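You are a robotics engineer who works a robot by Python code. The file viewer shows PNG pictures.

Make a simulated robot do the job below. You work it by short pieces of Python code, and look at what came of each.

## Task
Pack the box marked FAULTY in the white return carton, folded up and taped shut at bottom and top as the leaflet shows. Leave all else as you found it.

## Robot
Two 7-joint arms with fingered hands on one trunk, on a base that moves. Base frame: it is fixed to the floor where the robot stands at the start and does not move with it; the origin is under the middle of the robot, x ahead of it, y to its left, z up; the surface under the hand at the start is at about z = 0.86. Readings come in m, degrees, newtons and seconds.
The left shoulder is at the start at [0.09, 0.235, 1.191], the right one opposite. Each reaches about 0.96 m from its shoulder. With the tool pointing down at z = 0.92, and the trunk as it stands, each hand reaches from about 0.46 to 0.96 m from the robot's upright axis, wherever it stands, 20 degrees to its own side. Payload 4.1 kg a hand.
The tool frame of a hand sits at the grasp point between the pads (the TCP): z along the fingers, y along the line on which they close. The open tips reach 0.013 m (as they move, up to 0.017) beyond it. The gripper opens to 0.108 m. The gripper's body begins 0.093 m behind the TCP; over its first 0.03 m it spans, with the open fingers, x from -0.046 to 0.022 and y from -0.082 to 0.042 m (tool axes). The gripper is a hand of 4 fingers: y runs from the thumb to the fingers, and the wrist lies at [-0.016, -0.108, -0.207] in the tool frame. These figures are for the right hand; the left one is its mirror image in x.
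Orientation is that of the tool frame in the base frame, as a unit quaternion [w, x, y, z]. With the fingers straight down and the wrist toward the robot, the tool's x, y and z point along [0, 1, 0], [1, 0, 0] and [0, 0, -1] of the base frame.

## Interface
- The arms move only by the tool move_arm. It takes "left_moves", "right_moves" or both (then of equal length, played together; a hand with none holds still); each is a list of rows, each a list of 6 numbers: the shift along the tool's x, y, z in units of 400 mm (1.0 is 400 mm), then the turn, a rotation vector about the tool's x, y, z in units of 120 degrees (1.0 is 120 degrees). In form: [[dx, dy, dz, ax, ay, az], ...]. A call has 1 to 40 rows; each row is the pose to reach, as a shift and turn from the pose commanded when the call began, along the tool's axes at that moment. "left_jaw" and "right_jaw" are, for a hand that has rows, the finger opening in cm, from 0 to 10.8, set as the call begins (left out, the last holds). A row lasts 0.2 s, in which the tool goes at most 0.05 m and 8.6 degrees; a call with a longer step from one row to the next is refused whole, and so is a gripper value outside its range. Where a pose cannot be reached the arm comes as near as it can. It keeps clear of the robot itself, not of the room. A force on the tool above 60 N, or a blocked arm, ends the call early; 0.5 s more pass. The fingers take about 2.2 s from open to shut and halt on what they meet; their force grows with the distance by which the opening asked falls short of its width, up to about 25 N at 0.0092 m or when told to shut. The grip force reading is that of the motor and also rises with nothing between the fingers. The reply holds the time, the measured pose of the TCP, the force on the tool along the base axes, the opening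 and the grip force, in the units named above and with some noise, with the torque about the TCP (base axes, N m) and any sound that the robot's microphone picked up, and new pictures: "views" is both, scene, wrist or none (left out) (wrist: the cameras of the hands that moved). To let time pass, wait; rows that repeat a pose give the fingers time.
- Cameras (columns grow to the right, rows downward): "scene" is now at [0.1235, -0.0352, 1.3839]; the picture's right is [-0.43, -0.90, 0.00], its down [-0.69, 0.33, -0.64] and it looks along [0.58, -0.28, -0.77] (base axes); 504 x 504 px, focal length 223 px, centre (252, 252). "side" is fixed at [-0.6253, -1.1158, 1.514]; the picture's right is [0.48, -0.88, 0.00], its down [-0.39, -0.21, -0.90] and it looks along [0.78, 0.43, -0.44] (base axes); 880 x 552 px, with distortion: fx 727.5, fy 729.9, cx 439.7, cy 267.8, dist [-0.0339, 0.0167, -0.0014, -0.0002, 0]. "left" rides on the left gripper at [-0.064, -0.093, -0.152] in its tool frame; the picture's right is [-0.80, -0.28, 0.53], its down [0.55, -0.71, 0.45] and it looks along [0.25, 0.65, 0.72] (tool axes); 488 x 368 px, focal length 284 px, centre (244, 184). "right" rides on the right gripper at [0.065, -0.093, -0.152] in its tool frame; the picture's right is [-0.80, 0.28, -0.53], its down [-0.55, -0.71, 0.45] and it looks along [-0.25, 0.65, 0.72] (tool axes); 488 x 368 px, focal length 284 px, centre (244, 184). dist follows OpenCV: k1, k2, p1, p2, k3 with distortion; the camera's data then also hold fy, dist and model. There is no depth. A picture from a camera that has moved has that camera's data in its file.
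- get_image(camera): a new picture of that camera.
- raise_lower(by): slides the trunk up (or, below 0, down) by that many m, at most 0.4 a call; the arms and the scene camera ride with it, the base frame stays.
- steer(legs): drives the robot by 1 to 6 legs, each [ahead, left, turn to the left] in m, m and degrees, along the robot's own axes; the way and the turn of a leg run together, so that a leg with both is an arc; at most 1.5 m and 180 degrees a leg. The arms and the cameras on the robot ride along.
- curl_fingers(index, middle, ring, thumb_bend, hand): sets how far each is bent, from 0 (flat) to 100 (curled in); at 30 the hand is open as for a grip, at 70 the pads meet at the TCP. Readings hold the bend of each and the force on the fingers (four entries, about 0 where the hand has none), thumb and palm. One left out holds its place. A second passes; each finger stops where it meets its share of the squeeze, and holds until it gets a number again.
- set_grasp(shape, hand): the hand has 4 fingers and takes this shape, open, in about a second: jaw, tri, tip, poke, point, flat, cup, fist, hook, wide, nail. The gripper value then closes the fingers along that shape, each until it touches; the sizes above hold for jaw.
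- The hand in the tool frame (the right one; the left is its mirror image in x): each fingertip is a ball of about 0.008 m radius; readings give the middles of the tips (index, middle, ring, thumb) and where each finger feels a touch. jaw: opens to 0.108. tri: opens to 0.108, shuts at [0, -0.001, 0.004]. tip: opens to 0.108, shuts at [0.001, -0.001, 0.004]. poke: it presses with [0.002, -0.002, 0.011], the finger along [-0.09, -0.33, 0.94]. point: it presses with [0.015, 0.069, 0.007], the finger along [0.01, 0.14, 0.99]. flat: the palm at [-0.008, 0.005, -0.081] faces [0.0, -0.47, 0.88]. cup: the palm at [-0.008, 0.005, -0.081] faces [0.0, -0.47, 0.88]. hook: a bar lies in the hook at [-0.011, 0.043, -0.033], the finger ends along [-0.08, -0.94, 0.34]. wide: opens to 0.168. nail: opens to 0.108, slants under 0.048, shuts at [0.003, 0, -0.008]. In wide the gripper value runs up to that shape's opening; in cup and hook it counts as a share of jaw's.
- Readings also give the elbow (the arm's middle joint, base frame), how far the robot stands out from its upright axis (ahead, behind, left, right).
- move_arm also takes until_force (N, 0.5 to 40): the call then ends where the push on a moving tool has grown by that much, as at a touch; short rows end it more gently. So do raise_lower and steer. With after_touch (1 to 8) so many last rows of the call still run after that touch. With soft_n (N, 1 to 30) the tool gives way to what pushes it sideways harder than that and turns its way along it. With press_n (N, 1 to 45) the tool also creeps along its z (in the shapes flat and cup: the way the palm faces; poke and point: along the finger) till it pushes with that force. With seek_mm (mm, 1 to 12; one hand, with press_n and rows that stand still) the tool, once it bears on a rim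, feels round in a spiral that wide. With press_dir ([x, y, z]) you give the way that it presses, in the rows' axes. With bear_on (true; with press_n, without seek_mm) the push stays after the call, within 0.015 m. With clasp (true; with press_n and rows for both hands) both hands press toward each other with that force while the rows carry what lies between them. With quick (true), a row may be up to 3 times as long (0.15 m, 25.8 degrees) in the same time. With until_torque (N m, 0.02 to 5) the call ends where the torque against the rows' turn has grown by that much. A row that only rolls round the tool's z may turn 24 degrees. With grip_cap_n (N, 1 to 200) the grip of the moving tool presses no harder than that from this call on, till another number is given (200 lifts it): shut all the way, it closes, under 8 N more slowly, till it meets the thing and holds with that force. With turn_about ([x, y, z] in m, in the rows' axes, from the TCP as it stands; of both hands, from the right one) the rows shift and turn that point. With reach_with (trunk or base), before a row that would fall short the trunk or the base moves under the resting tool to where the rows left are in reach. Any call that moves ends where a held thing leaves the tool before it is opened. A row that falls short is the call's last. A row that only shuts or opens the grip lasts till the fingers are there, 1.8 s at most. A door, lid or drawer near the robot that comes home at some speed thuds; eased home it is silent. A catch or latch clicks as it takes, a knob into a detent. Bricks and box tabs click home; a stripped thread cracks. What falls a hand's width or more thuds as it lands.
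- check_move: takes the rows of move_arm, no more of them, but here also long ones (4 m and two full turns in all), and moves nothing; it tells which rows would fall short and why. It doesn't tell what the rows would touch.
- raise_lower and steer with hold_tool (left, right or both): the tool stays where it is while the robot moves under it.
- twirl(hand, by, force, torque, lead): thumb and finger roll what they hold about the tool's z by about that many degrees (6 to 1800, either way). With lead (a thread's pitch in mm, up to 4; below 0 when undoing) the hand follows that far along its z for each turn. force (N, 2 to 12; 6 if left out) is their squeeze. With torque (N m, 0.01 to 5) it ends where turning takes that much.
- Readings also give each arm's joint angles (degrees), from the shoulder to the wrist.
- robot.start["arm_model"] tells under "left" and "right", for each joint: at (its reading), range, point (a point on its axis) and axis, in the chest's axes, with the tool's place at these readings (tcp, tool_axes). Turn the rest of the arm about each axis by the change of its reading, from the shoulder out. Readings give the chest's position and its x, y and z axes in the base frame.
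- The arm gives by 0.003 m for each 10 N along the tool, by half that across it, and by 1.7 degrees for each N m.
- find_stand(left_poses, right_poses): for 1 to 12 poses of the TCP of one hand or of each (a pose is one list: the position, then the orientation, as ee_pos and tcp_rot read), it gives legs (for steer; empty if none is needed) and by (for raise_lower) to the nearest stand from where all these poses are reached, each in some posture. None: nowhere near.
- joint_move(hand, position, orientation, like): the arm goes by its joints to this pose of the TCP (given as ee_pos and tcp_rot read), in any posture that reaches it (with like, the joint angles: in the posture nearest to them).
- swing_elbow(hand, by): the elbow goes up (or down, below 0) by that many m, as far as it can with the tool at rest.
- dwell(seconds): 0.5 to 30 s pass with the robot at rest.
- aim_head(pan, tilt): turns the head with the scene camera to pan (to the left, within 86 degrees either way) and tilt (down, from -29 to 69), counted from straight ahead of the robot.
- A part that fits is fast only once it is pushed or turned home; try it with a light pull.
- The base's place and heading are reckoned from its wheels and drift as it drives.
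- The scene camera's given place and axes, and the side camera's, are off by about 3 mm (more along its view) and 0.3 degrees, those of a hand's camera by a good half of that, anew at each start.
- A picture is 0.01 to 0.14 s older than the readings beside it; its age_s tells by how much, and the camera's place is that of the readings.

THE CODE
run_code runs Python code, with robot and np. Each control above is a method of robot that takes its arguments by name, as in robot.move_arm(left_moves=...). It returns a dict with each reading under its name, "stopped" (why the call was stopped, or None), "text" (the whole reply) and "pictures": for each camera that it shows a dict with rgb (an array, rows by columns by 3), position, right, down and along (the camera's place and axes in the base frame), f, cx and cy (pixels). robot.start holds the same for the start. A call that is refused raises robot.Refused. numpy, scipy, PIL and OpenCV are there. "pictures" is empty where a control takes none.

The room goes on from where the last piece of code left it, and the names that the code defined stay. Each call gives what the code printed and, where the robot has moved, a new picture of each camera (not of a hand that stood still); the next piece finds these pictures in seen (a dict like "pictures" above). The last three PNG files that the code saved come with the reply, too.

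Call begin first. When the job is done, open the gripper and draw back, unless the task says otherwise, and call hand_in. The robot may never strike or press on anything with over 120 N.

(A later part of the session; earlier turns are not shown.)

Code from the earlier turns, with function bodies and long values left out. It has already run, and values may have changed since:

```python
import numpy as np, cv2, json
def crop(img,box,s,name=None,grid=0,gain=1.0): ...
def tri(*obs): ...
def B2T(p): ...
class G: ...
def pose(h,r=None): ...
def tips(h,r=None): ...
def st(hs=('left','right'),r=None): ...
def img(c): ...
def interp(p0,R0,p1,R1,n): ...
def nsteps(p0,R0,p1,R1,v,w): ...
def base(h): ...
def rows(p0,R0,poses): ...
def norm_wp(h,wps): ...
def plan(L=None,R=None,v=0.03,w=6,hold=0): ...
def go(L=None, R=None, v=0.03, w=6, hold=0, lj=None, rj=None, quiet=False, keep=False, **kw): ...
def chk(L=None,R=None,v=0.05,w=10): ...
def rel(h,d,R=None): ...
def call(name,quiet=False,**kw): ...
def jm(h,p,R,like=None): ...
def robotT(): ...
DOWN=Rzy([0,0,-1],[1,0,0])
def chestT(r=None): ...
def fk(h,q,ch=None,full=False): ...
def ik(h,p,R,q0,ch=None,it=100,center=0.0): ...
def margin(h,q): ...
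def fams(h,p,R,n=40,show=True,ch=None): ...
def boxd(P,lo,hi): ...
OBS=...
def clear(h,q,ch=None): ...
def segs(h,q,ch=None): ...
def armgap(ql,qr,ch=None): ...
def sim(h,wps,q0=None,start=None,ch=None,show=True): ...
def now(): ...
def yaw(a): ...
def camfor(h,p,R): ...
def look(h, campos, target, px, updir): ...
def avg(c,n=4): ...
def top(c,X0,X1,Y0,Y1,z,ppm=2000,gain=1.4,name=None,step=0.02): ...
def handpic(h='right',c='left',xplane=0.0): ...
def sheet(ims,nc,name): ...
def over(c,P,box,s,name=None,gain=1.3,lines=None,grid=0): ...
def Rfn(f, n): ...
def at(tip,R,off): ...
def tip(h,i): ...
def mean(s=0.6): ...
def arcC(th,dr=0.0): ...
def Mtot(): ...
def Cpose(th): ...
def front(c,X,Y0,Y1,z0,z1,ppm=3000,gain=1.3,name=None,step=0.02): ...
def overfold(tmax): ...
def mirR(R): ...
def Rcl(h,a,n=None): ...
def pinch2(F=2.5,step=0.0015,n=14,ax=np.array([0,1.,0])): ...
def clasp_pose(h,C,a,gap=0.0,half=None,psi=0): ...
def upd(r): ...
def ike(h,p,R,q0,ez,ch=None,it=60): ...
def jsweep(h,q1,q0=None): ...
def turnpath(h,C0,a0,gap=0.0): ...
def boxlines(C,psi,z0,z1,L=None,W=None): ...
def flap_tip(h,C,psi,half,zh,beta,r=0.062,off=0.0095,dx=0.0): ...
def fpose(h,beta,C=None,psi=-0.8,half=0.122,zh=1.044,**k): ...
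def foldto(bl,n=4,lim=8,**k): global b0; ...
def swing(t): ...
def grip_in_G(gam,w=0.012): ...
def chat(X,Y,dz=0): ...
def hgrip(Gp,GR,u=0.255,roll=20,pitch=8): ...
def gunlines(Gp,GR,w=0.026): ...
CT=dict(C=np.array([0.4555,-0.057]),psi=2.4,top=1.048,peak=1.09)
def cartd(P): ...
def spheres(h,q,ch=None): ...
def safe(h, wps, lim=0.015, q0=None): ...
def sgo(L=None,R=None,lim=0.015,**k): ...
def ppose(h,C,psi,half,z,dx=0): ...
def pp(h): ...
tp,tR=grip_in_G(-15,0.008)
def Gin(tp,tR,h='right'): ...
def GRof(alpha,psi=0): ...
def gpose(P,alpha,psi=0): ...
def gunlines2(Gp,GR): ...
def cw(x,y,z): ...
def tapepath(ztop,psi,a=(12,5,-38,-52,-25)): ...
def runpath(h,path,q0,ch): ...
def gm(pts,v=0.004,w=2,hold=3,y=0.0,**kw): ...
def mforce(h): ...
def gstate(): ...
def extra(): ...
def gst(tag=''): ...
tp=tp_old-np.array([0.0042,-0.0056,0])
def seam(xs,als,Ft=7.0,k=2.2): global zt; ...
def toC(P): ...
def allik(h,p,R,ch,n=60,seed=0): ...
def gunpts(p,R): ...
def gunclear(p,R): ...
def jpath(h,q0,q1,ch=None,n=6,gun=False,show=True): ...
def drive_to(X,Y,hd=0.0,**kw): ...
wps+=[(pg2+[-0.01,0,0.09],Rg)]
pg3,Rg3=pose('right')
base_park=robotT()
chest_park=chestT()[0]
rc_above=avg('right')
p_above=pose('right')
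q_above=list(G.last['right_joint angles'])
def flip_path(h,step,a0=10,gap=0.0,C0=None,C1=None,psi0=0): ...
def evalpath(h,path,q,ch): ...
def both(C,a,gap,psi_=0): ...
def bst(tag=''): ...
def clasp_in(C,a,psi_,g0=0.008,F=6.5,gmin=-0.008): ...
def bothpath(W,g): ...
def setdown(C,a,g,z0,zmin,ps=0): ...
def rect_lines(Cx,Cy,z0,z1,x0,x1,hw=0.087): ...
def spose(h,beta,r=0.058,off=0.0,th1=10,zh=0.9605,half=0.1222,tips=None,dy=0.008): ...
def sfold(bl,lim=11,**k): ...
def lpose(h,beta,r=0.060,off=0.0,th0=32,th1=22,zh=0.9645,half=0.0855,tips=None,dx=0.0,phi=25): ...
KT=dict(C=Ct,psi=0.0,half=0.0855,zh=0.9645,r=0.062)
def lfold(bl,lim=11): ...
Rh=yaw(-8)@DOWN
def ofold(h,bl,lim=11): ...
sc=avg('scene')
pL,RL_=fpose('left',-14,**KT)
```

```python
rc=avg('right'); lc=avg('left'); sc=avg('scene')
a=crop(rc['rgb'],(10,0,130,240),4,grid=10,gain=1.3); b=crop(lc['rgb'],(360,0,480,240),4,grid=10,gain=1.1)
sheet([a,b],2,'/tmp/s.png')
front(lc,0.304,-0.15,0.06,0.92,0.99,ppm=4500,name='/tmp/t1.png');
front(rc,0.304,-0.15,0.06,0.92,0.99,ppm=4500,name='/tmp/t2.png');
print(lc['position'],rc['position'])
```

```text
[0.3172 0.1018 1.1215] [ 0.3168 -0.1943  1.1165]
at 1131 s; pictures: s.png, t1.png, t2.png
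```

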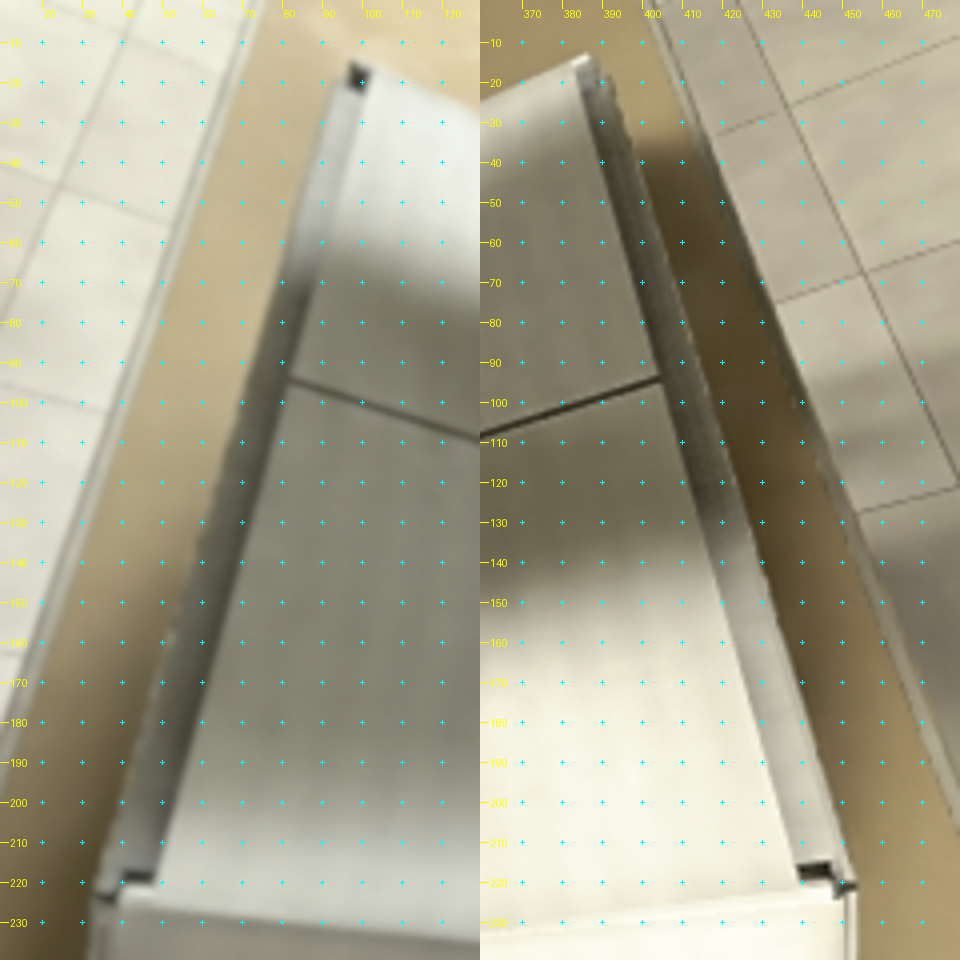

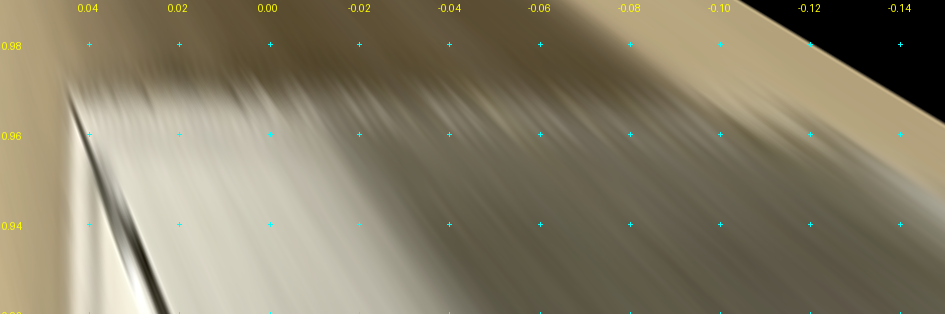

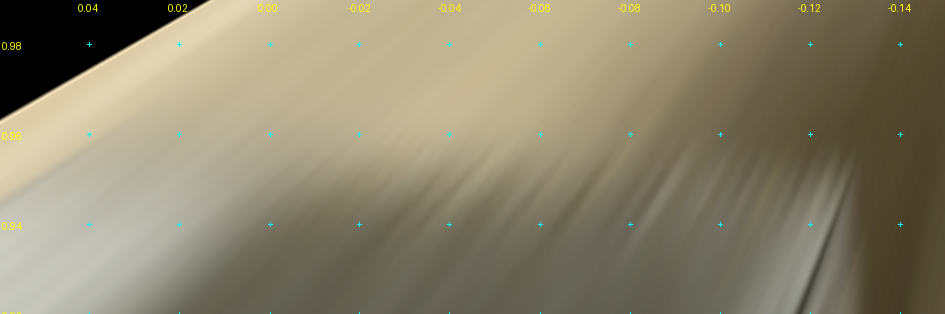

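```python
print('seam',tri((rc,(81.5,94.7)),(lc,(405.5,94.5))))
print('right corner',tri((rc,(48.5,221.5)),(lc,(383,15.5))))
print('left corner',tri((rc,(103,17)),(lc,(439.5,220.5))))
top(lc,0.28,0.58,-0.16,0.07,0.962,ppm=3000,name='/tmp/t1.png',gain=1.0);
top(rc,0.28,0.58,-0.16,0.07,0.962,ppm=3000,name='/tmp/t2.png',gain=1.2);
```

```text
seam (array([ 0.3094, -0.0452,  0.9625]), [0.0005, 0.0005])
right corner (array([ 0.3101, -0.1321,  0.9632]), [0.0006, 0.0006])
left corner (array([0.3096, 0.0414, 0.9632]), [0.0003, 0.0003])
at 1131 s; pictures: t1.png, t2.png
```

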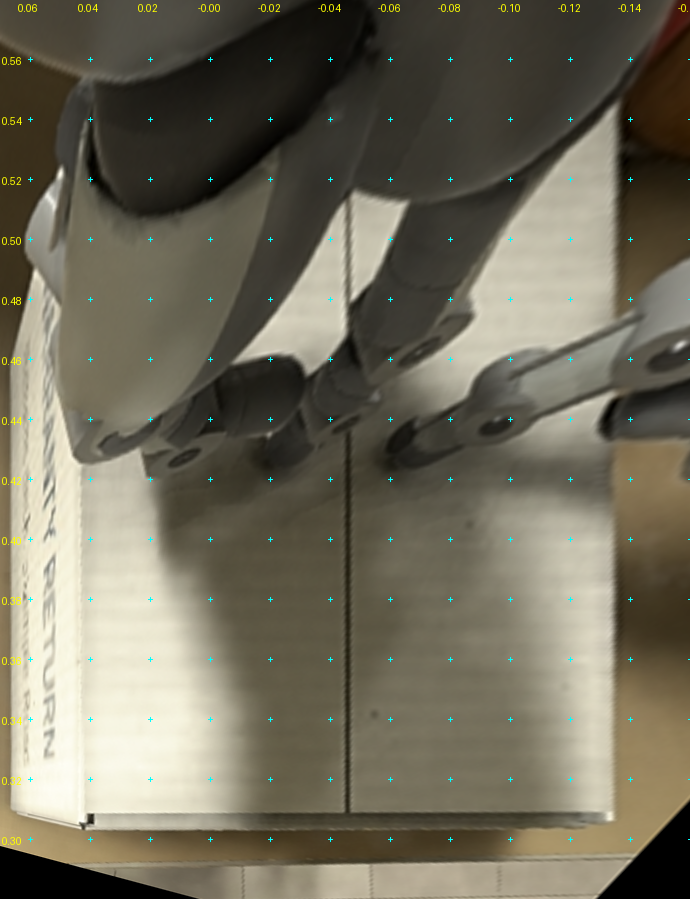

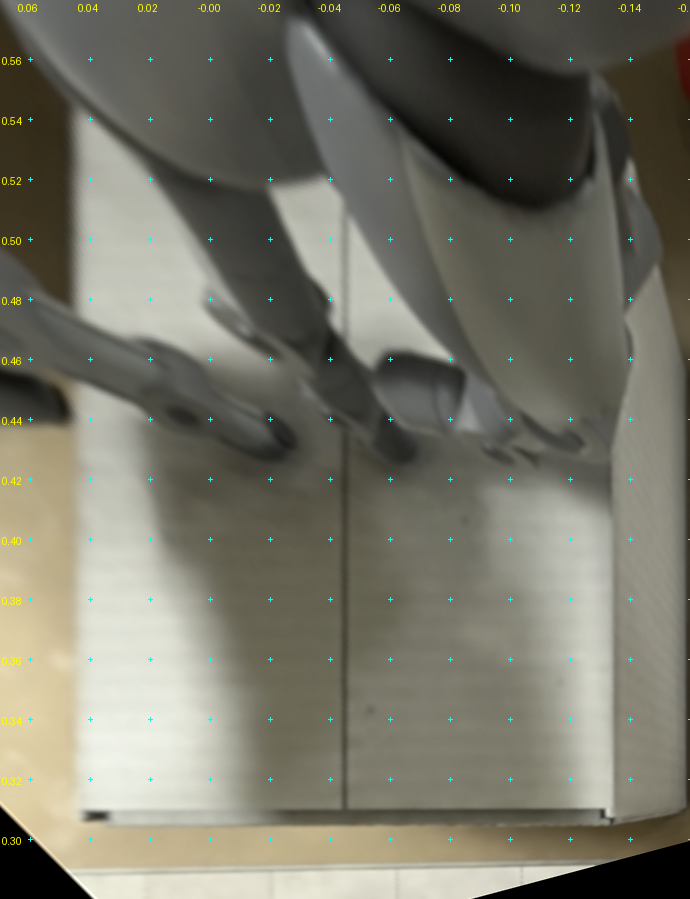

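```python
ZT2=0.9622
CT['C']=np.array([0.428,-0.0453]); CT['psi']=0.0; psi=0.0
lfold([88,78,70,62,54],lim=30)
go(L=rel('left',[0,0.04,0.06]),R=rel('right',[0,-0.04,0.06]),v=0.015,quiet=True)
CT['top']=0.963; CT['peak']=1.005; now()
sd=avg('side'); crop(sd['rgb'],(180,120,400,340),4.5,name='/tmp/s.png',gain=1.3);
sc=avg('scene'); crop(sc['rgb'],(190,200,320,330),7,name='/tmp/c.png',gain=1.2);
```

```text
88 L [-0.3  0.2  2.4] [ 0.429 -0.022  0.975] R [-0.5 -0.3  1.5] [ 0.432 -0.072  0.977]  
78 L [0.2 0.6 1.6] [ 0.427 -0.018  0.985] R [ 0.5 -0.   1.1] [ 0.431 -0.073  0.986]  
70 L [-0.   0.1  1. ] [ 0.428 -0.016  0.992] R [-0.3  0.3 -0.2] [ 0.43  -0.076  0.995]  
62 L [-0.1  0.1  0.1] [ 0.429 -0.009  0.999] R [0.1 0.7 0.2] [ 0.431 -0.081  1.002]  
54 L [ 0.1  0.  -0.1] [ 0.429 -0.004  1.005] R [-0.2 -0.2 -0. ] [ 0.429 -0.087  1.006]  
clear [('left', (0.084, 'lwall', 'fore')), ('right', (0.165, 'carton', 'hand'))] gap 0.237
at 1141 s; pictures: scene, right, left, side, s.png, c.png
```

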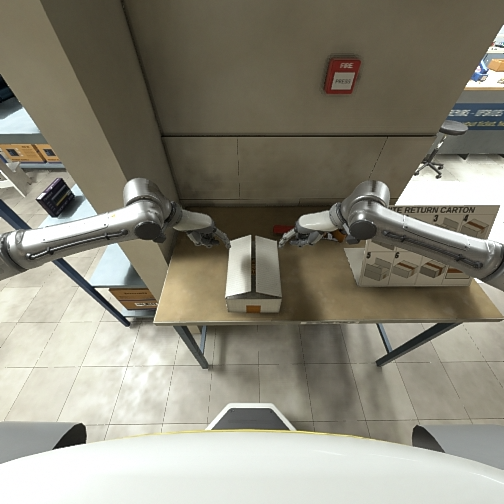

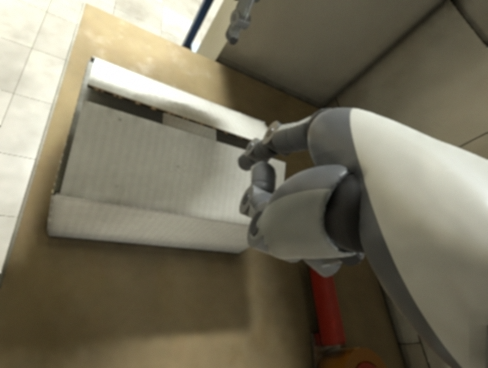

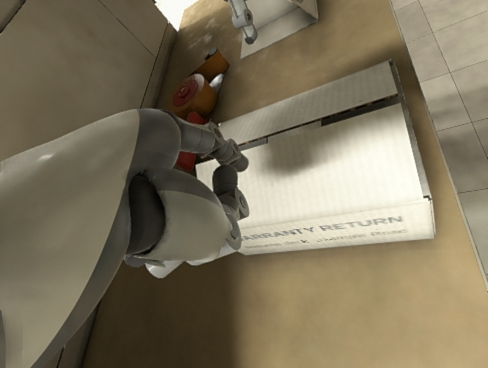

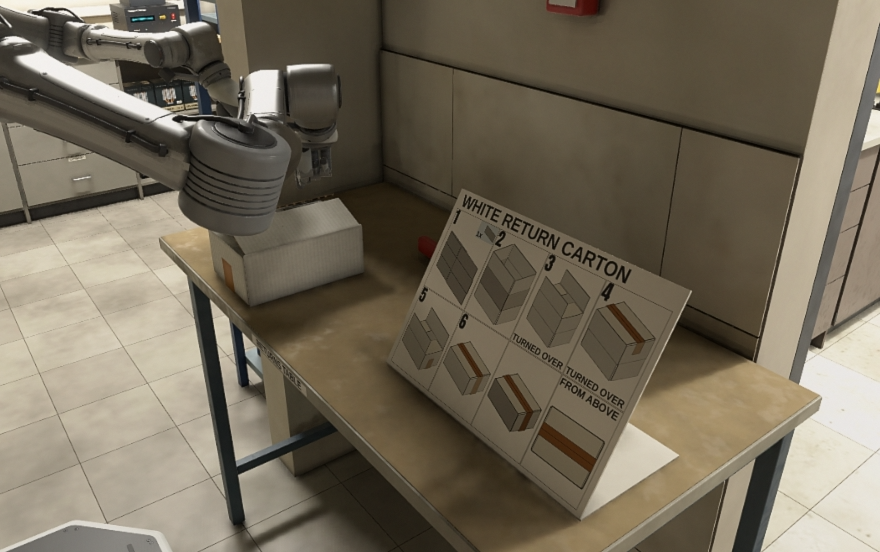

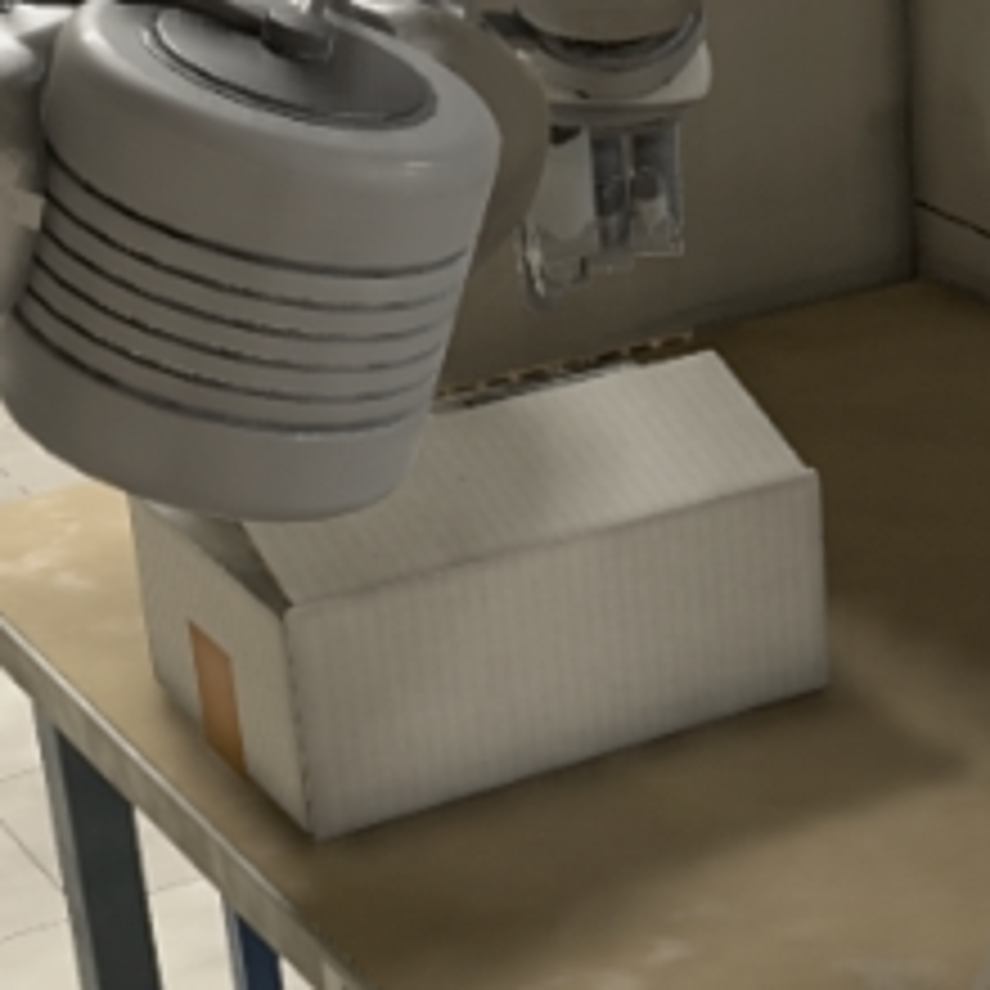

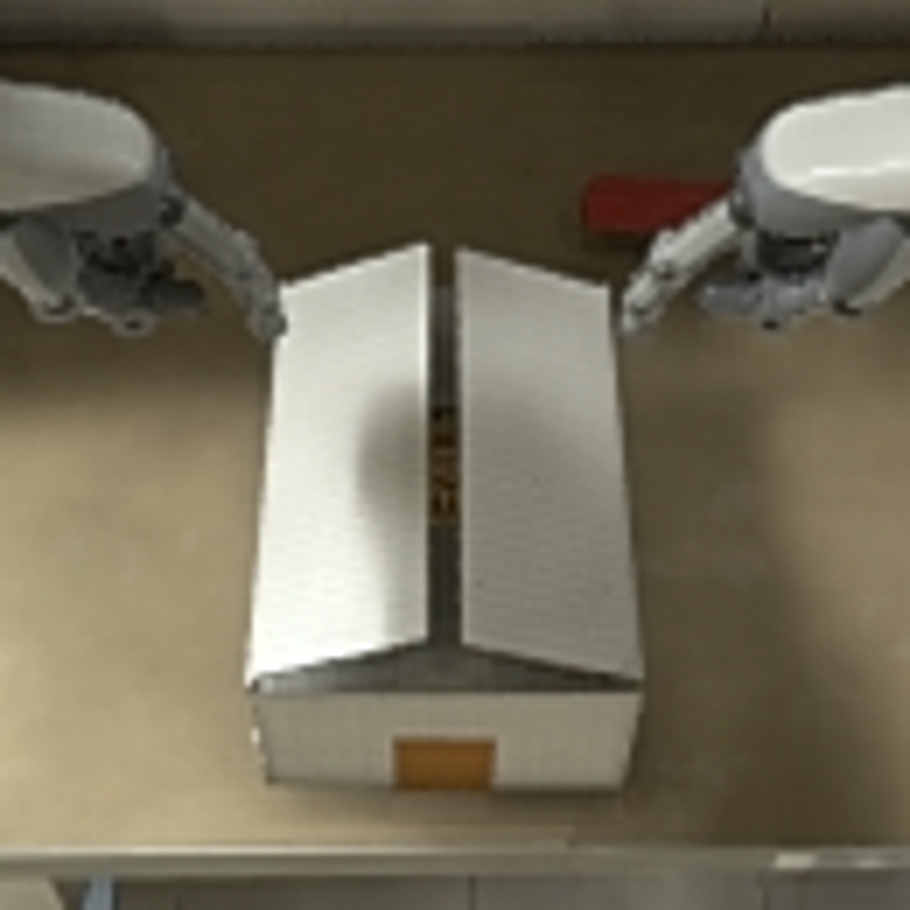

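```python
go(L=(np.array([0.37,0.14,1.12]),yaw(-60)@DOWN),R=(np.array([0.50,-0.25,1.14]),yaw(5)@DOWN),v=0.025,quiet=True); now()
call('set_grasp',quiet=True,shape='jaw',hand='left'); call('set_grasp',quiet=True,shape='wide',hand='right')
go(L=rel('left',[-0.03,0,0]),R=rel('right',[0,0,0]),lj=4.5,rj=13,hold=6,grip_cap_n=200,quiet=True)
drive_to(base_park[0],base_park[1],base_park[2]); now()
print(p_above[0],q_above,chestT()[0],chest_park)
OBS_g=OBS.pop('gun')
wp=[(p_above[0]+[-0.06,0.02,0.12],p_above[1]),p_above]
sim('right',wp+[(pg3,Rg3)]);
```

```text
clear [('left', (0.119, 'lwall', 'fore')), ('right', (0.187, 'leaflet', 'hand'))] gap 0.285
robot [-0.114  -0.0368  0.6   ] None []
clear [('left', (0.103, 'lwall', 'fore')), ('right', (0.19, 'leaflet', 'hand'))] gap 0.288
[ 0.7141 -0.3128  0.9858] [67.4, 41.8, -93.4, 67.4, 43.8, -49.0, 90.4] [-0.1043 -0.0365  1.3825] [-0.1035 -0.0338  1.4078]
right q [ 54.  45. -51.  93.  33. -84.  73.] margin 31 err 0.0 clear (0.134, 'leaflet', 'fore') elb [ 0.28 -0.47  1.25]
right q [ 53.  36. -57.  66.  30. -64.  69.] margin 36 err 0.0 clear (0.061, 'leaflet', 'fore') elb [ 0.29 -0.42  1.22]
right q [ 51.  29. -60.  52.  26. -52.  70.] margin 50 err 0.0 clear (0.051, 'leaflet', 'fore') elb [ 0.29 -0.38  1.19]
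at 1149 s; pictures: scene, right, left, side
```

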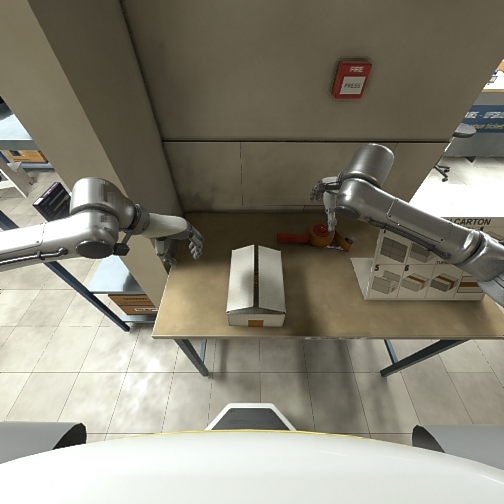

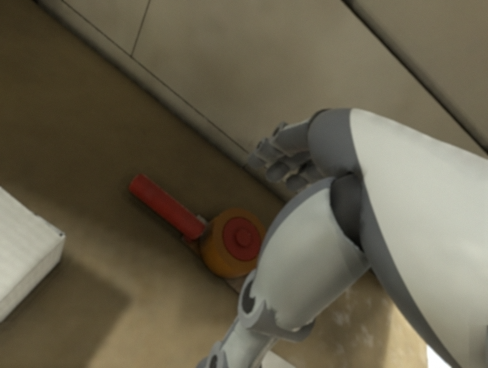

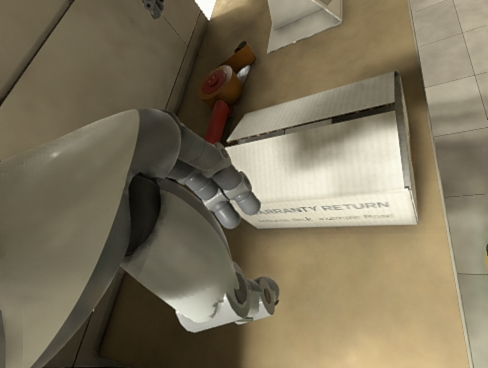

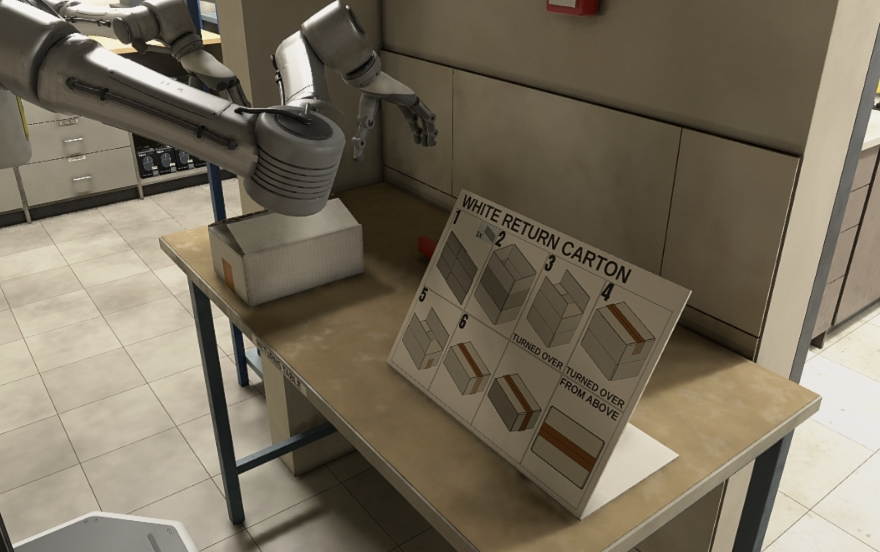

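```python
go(R=wp[0],v=0.02,quiet=True)
call('swing_elbow',quiet=True,hand='right',by=0.07); G.cmd['right']=None
go(R=wp[1],v=0.012,hold=3); now()
rc=avg('right')
a=top(rc_above,0.62,0.80,-0.40,-0.12,0.912,ppm=3000,gain=1.8); b=top(rc,0.62,0.80,-0.40,-0.12,0.912,ppm=3000,gain=1.8)
sheet([a,b],1,'/tmp/s.png');
```

```text
t 1154.6 stopped: None
  right p [ 0.7129 -0.3146  0.9865] z [ 0.01  0.   -1.  ] y [ 0.93 -0.37  0.01] F [-0.1 -0.4  0.1] Tq [0.03 0.01 0.02] open 0.1293 grip 0.0 ff [0.0, 0.0, 0.0, 0.1, 0.0, 0.0]
     q [58.0, 39.8, -68.6, 68.4, 35.7, -60.5, 76.4] elbow [ 0.298 -0.435  1.252]
  | right joints allow a turn about the tool's z of: [50.0, -50.0]
  err right [-0.0011 -0.0018  0.0007] 0.2
clear [('left', (0.104, 'lwall', 'fore')), ('right', (0.062, 'leaflet', 'fore'))] gap 0.383
at 1155 s; pictures: scene, right, side, s.png
```

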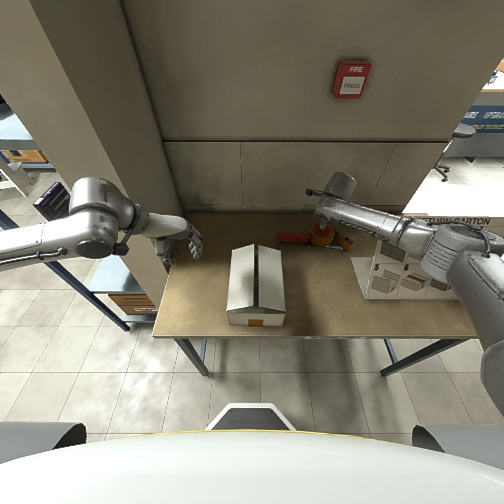

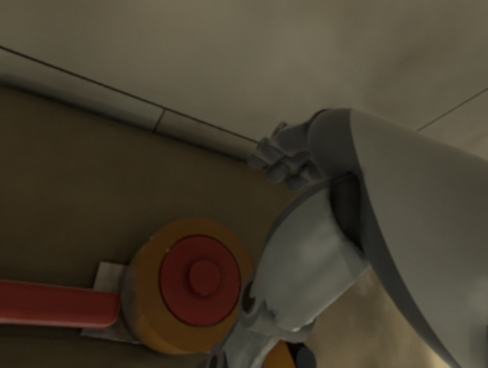

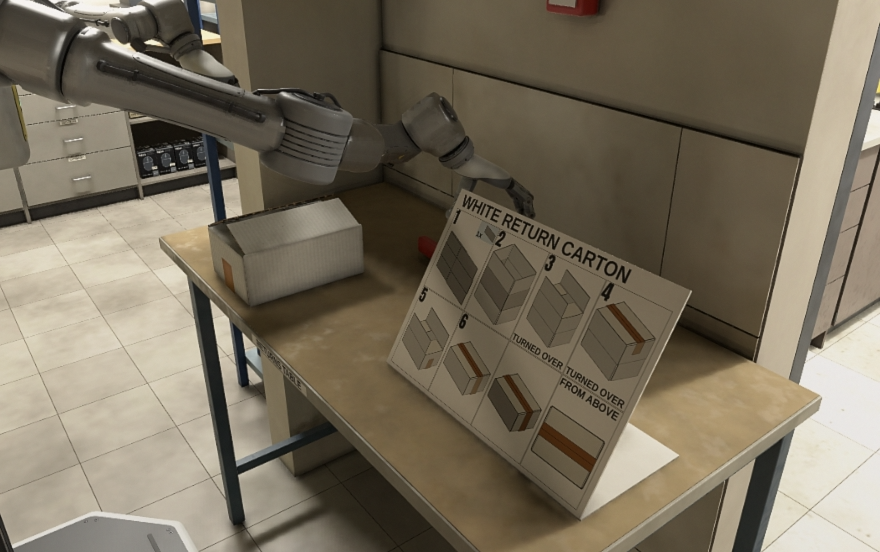

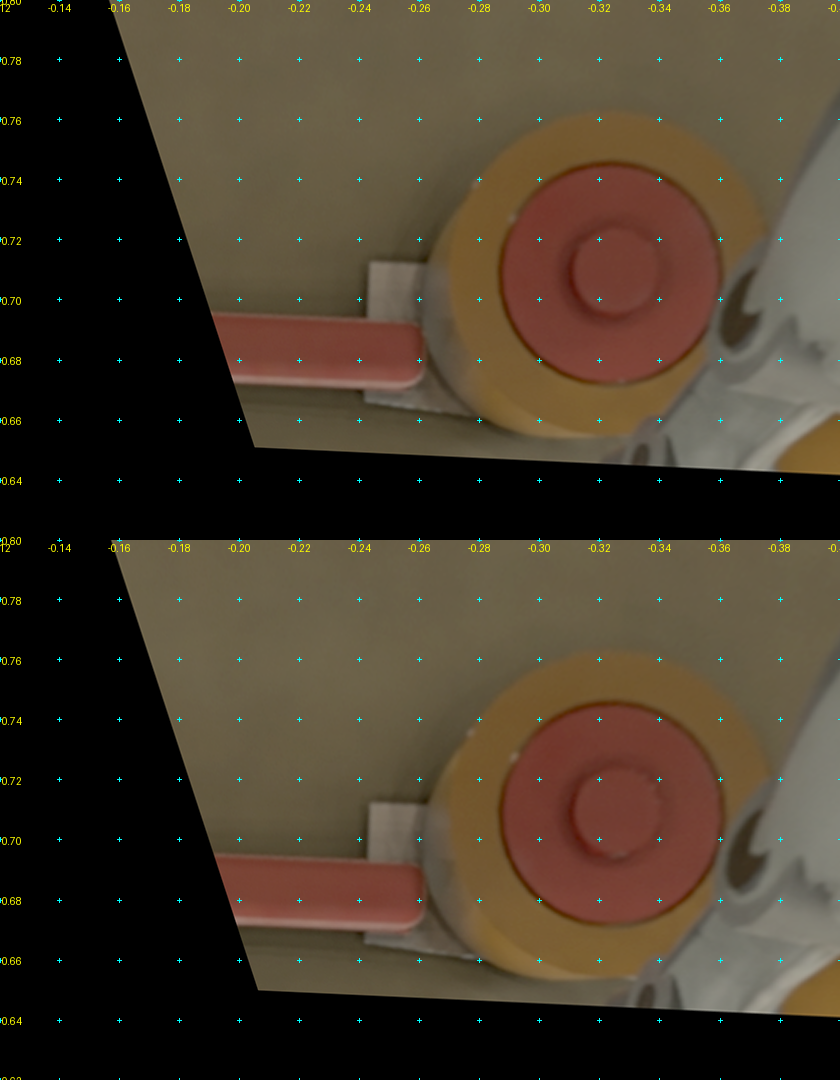

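```python
Rg4=yaw(-2.7)@tR; pg4=np.array([0.7115,-0.3163,0.8985])
go(R=[(pg4+[0,0,0.06],Rg4),(pg4,Rg4)],v=0.006,until_force=4,keep=True,quiet=True,hold=2); print(G.last['stopped'],pose('right')[0]); now()
if not G.last['stopped']:
    go(R=(pg4,Rg4),rj=8.0,hold=12,keep=True,grip_cap_n=200)
    go(R=(pg4+[0,0,0.04],Rg4),v=0.005,hold=4,keep=True); print(mforce('right'))
```

```text
None [ 0.7116 -0.3156  0.8967]
clear [('left', (0.105, 'lwall', 'fore')), ('right', (0.042, 'leaflet', 'fore'))] gap 0.398
t 1162.9 stopped: None
  right p [ 0.7115 -0.3157  0.8971] z [ 0. -0. -1.] y [ 0.95 -0.31  0.  ] F [-1.7  0.4 -0.1] Tq [-0.14 -0.02 -0.06] open 0.093 grip 25.3 ff [20.7, 14.5, 4.1, 0.1, 39.6, 0.0]
     q [54.3, 33.1, -71.6, 54.9, 33.1, -48.4, 73.7] elbow [ 0.291 -0.404  1.21 ]
  | right_touch: [[0.0079, 0.0467, 0.0039], [-0.0095, 0.0516, 0.0037], [-0.0272, 0.0468, 0.0008], [-0.0058, -0.0548, -0.0157]]
  | right joints allow a turn about the tool's z of: [40.0, -30.0]
  err right [ 0.      0.0006 -0.0014] 0.6
t 1165.8 stopped: None
  right p [ 0.7126 -0.3159  0.9398] z [-0.01  0.01 -1.  ] y [ 0.95 -0.31 -0.01] F [ 0.5  0.7 -4.9] Tq [ 0.   -0.05 -0.01] open 0.093 grip 25.3 ff [19.9, 13.7, 4.4, 0.1, 36.4, 0.0]
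     q [56.1, 37.2, -70.7, 62.2, 35.7, -53.1, 73.3] elbow [ 0.294 -0.422  1.234]
  | right_touch: [[0.0081, 0.0476, 0.0043], [-0.0087, 0.0513, 0.0042], [-0.0263, 0.0484, 0.0], [-0.0061, -0.0562, -0.0164]]
  | right joints allow a turn about the tool's z of: [50.0, -40.0]
  err right [0.0011 0.0004 0.0013] 0.6
[-0.0826 -0.1577 -3.86  ]
at 1166 s; pictures: scene, right, side
```

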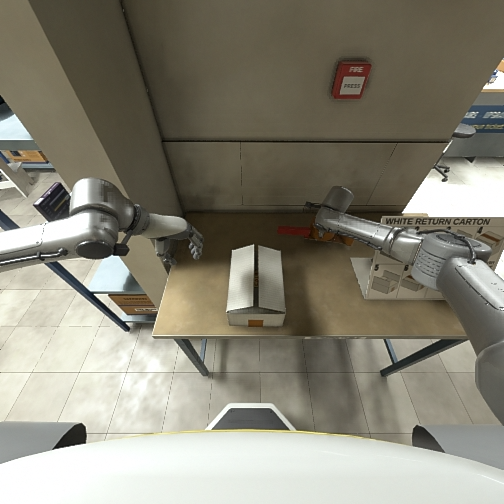

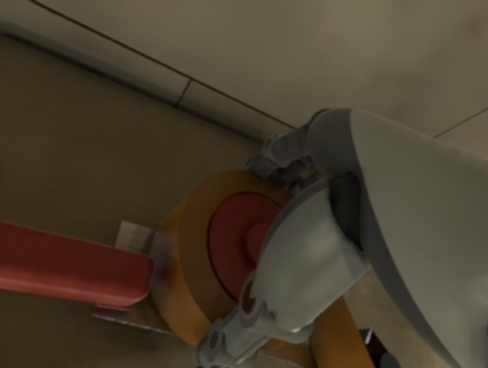

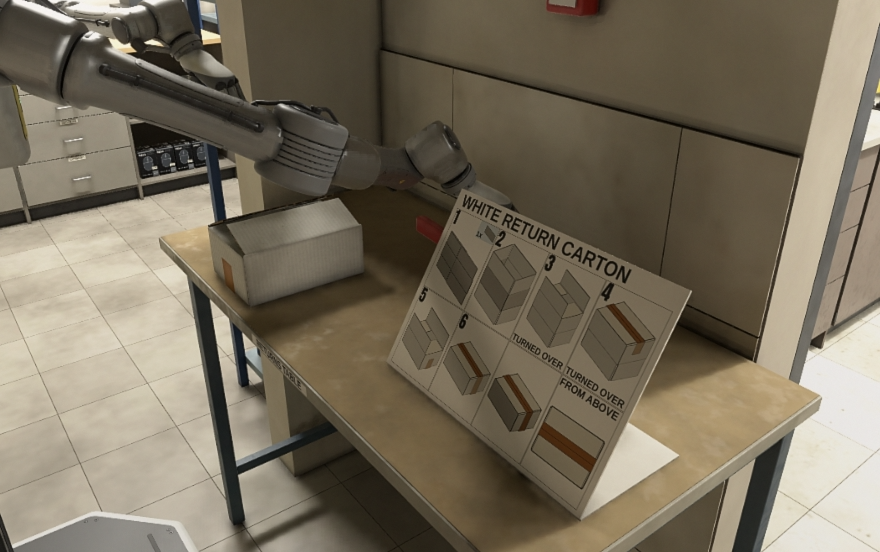

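```python
rev=[(wps[8][0],Rg4)]+wps[7::-1]
print([gunclear(p,R) for p,R in rev])
go(R=rev[:2],v=0.015,w=4,quiet=True); now(); print(G.last['right_joint angles'],G.last['stopped'])
ez=B2T(G.last['right_elbow'])[2]; print(ez)
sim('right',rev[2:]);
```

```text
[(0.091, 'table'), (0.055, 'leaflet'), (0.061, 'leaflet'), (0.072, 'leaflet'), (0.097, 'leaflet'), (0.133, 'leaflet'), (0.136, 'carton'), (0.133, 'carton'), (0.134, 'carton')]
clear [('left', (0.104, 'lwall', 'fore')), ('right', (0.14, 'leaflet', 'fore'))] gap 0.351
[63.2, 46.5, -65.2, 86.2, 40.5, -75.6, 78.8] None
1.3078
right q [ 61.  50. -60.  90.  55. -71.  73.] margin 42 err 0.0 clear (0.136, 'leaflet', 'fore') elb [ 0.29 -0.49  1.3 ]
right q [ 57.  54. -54.  96.  69. -66.  68.] margin 47 err 0.0 clear (0.135, 'leaflet', 'fore') elb [ 0.27 -0.51  1.3 ]
right q [ 51.  58. -48. 102.  80. -60.  65.] margin 42 err 0.0 clear (0.133, 'leaflet', 'fore') elb [ 0.24 -0.54  1.3 ]
right q [ 45.  61. -41. 108.  89. -53.  63.] margin 36 err 0.0 clear (0.13, 'leaflet', 'fore') elb [ 0.21 -0.56  1.29]
right q [ 39.  62. -34. 111.  97. -45.  60.] margin 33 err 0.0 clear (0.123, 'leaflet', 'fore') elb [ 0.18 -0.58  1.27]
right q [ 31.  62. -27. 115. 102. -38.  58.] margin 29 err 0.0 clear (0.118, 'leaflet', 'fore') elb [ 0.15 -0.58  1.25]
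right q [ 24.  61. -21. 118. 104. -31.  57.] margin 26 err 0.0 clear (0.118, 'leaflet', 'fore') elb [ 0.12 -0.59  1.22]
at 1169 s; pictures: scene, right, side
```

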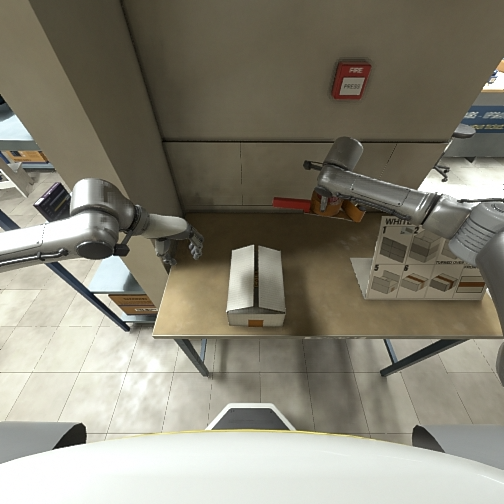

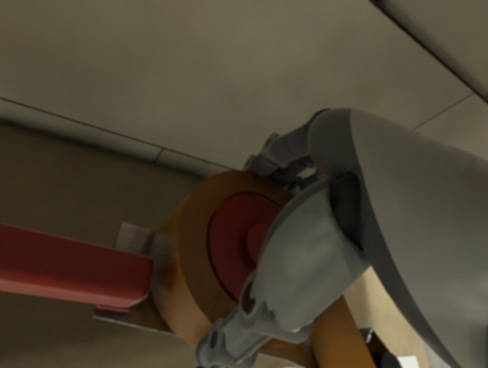

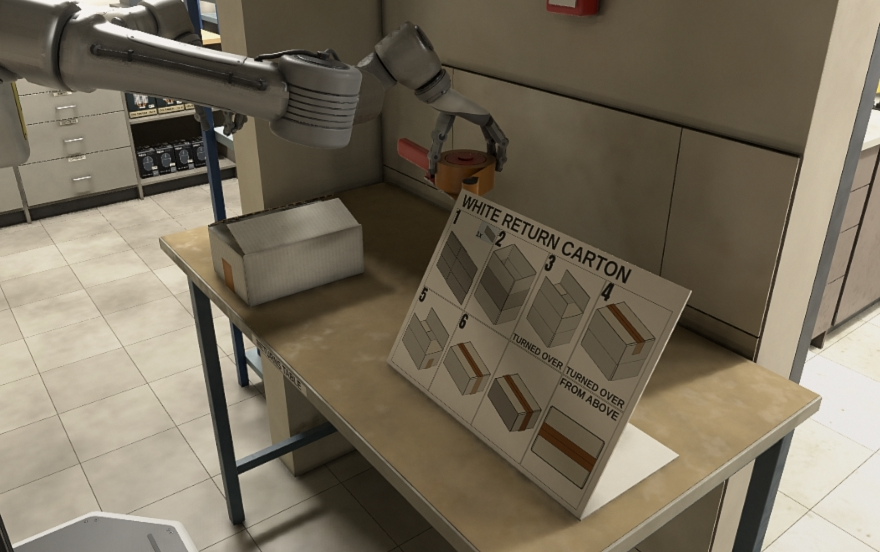

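```python
go(R=rev[2:]+[(np.array([0.50,-0.215,1.235]),gpose(np.zeros(3),-5,0)[1])],v=0.02,w=5,quiet=True); now(); print(G.last['right_joint angles'],G.last['stopped'])
go(L=(np.array([0.39,0.0,1.15]),yaw(-65)@DOWN),v=0.025,quiet=True); now()
drive_to(-0.153,0.131,0.0); now()
call('raise_lower',quiet=True,by=float(1.31-chestT()[0][2])); print(chestT()[0]); now(); st(); gst()
sc=avg('scene'); top(sc,0.25,0.60,-0.20,0.12,0.961,ppm=2500,name='/tmp/top1.png');
```

```text
clear [('left', (0.104, 'lwall', 'fore')), ('right', (0.127, 'leaflet', 'fore'))] gap 0.412
[19.7, 63.3, -24.7, 121.9, 90.9, -17.0, 74.5] None
clear [('left', (0.131, 'lwall', 'fore')), ('right', (0.128, 'leaflet', 'fore'))] gap 0.267
robot [-0.1482  0.1344  0.3   ] None []
clear [('left', (0.128, 'lwall', 'fore')), ('right', (0.194, 'carton', 'hand'))] gap 0.267
[-0.1457  0.133   1.3098]
clear [('left', (0.127, 'lwall', 'fore')), ('right', (0.126, 'carton', 'hand'))] gap 0.268
t 1180.4 stopped: None
  left p [0.3509 0.1678 1.0766] z [ 0.    0.01 -1.  ] y [ 0.41 -0.91 -0.  ] F [ 1.1 -0.6 -0.1] Tq [-0.02  0.01  0.  ] open 0.0455 grip 0.0 ff [0.0, 0.0, 0.0, 0.1, 0.0, 0.0]
     q [57.0, 49.6, -57.2, 134.7, 61.4, -67.7, 26.9] elbow [0.23  0.596 1.212]
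  right p [ 0.4591 -0.0528  1.164 ] z [0.01 1.   0.01] y [ 0.98 -0.01 -0.18] F [ 1.   0.3 -4.2] Tq [-0.03 -0.07  0.02] open 0.093 grip 25.1 ff [21.4, 14.5, 3.8, 0.1, 37.3, 0.0]
     q [19.6, 63.1, -24.4, 121.8, 91.8, -16.9, 73.8] elbow [ 0.048 -0.432  1.151]
  | right_touch: [[0.0076, 0.0469, 0.0038], [-0.0074, 0.051, 0.0033], [-0.0261, 0.049, -0.0002], [-0.0058, -0.0559, -0.0153]]
 t1180.4 rl [-0.0164  0.0029  1.0403] a -4.8 F [ 1.   0.3 -0.3] Tq [-0.03 -0.07  0.02] | L [ 1.1 -0.6 -0.1] op 0.093
at 1180 s; pictures: scene, right, left, side, top1.png
```

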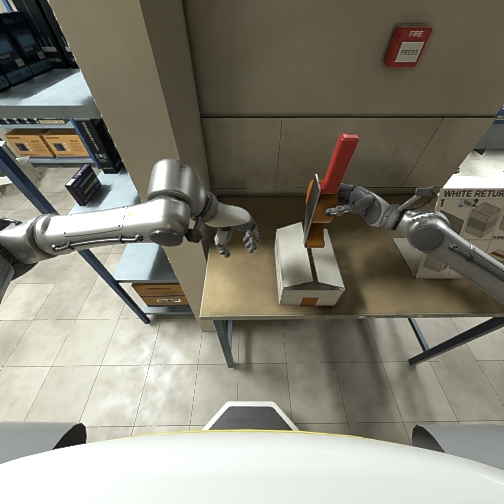

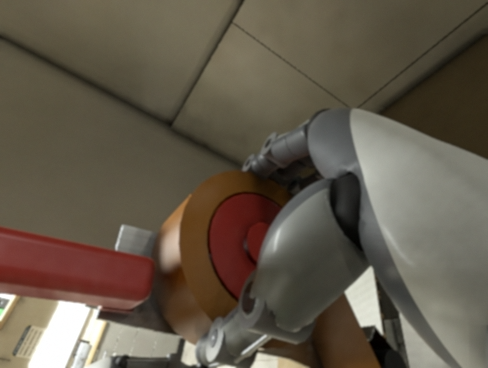

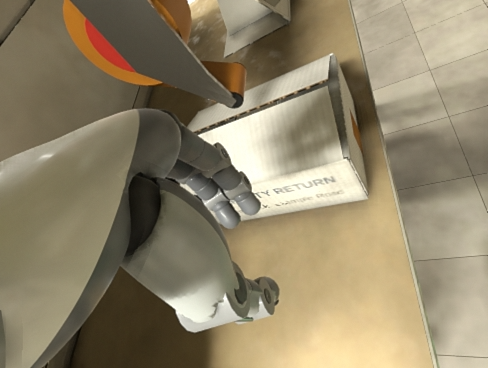

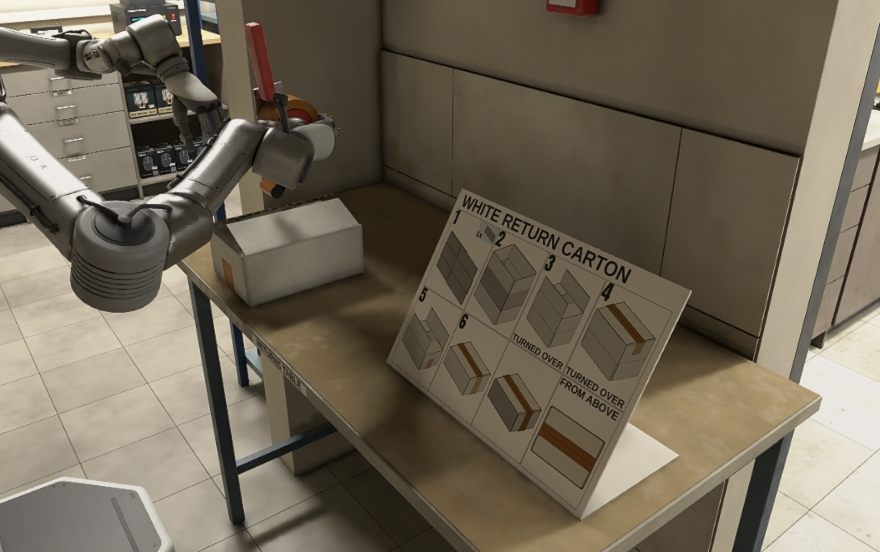

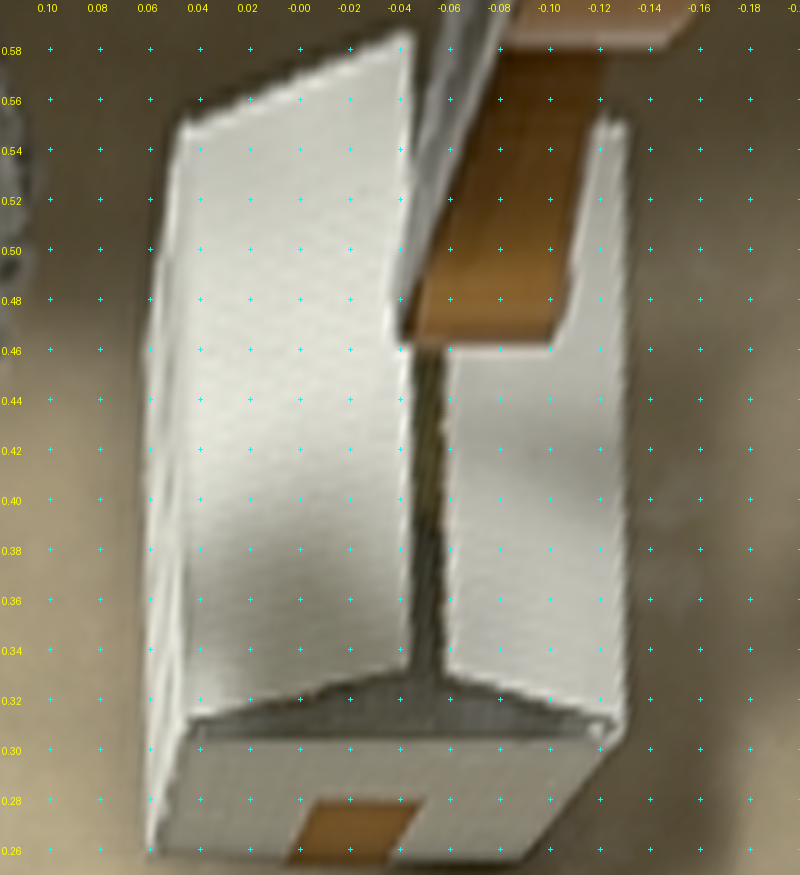

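```python
lc=avg('left'); sd=avg('side'); sc=avg('scene')
p,R=pose('right'); GR=R@tR.T; GP=p-GR@tp
def circ(w,r=0.0135,c=(0,0)): return np.array([GP+GR@np.array([c[0]+r*np.cos(t),c[1]+r*np.sin(t),w]) for t in np.radians(np.arange(0,360,30))])
P=np.r_[circ(-0.025),circ(0.025)]
over(lc,P,(195,50,265,120),12,name='/tmp/l.png'); over(sd,P,(250,165,300,215),16,name='/tmp/s.png'); over(sc,P,(290,220,340,270),16,name='/tmp/c.png');
```

```text
at 1180 s; pictures: l.png, s.png, c.png
```

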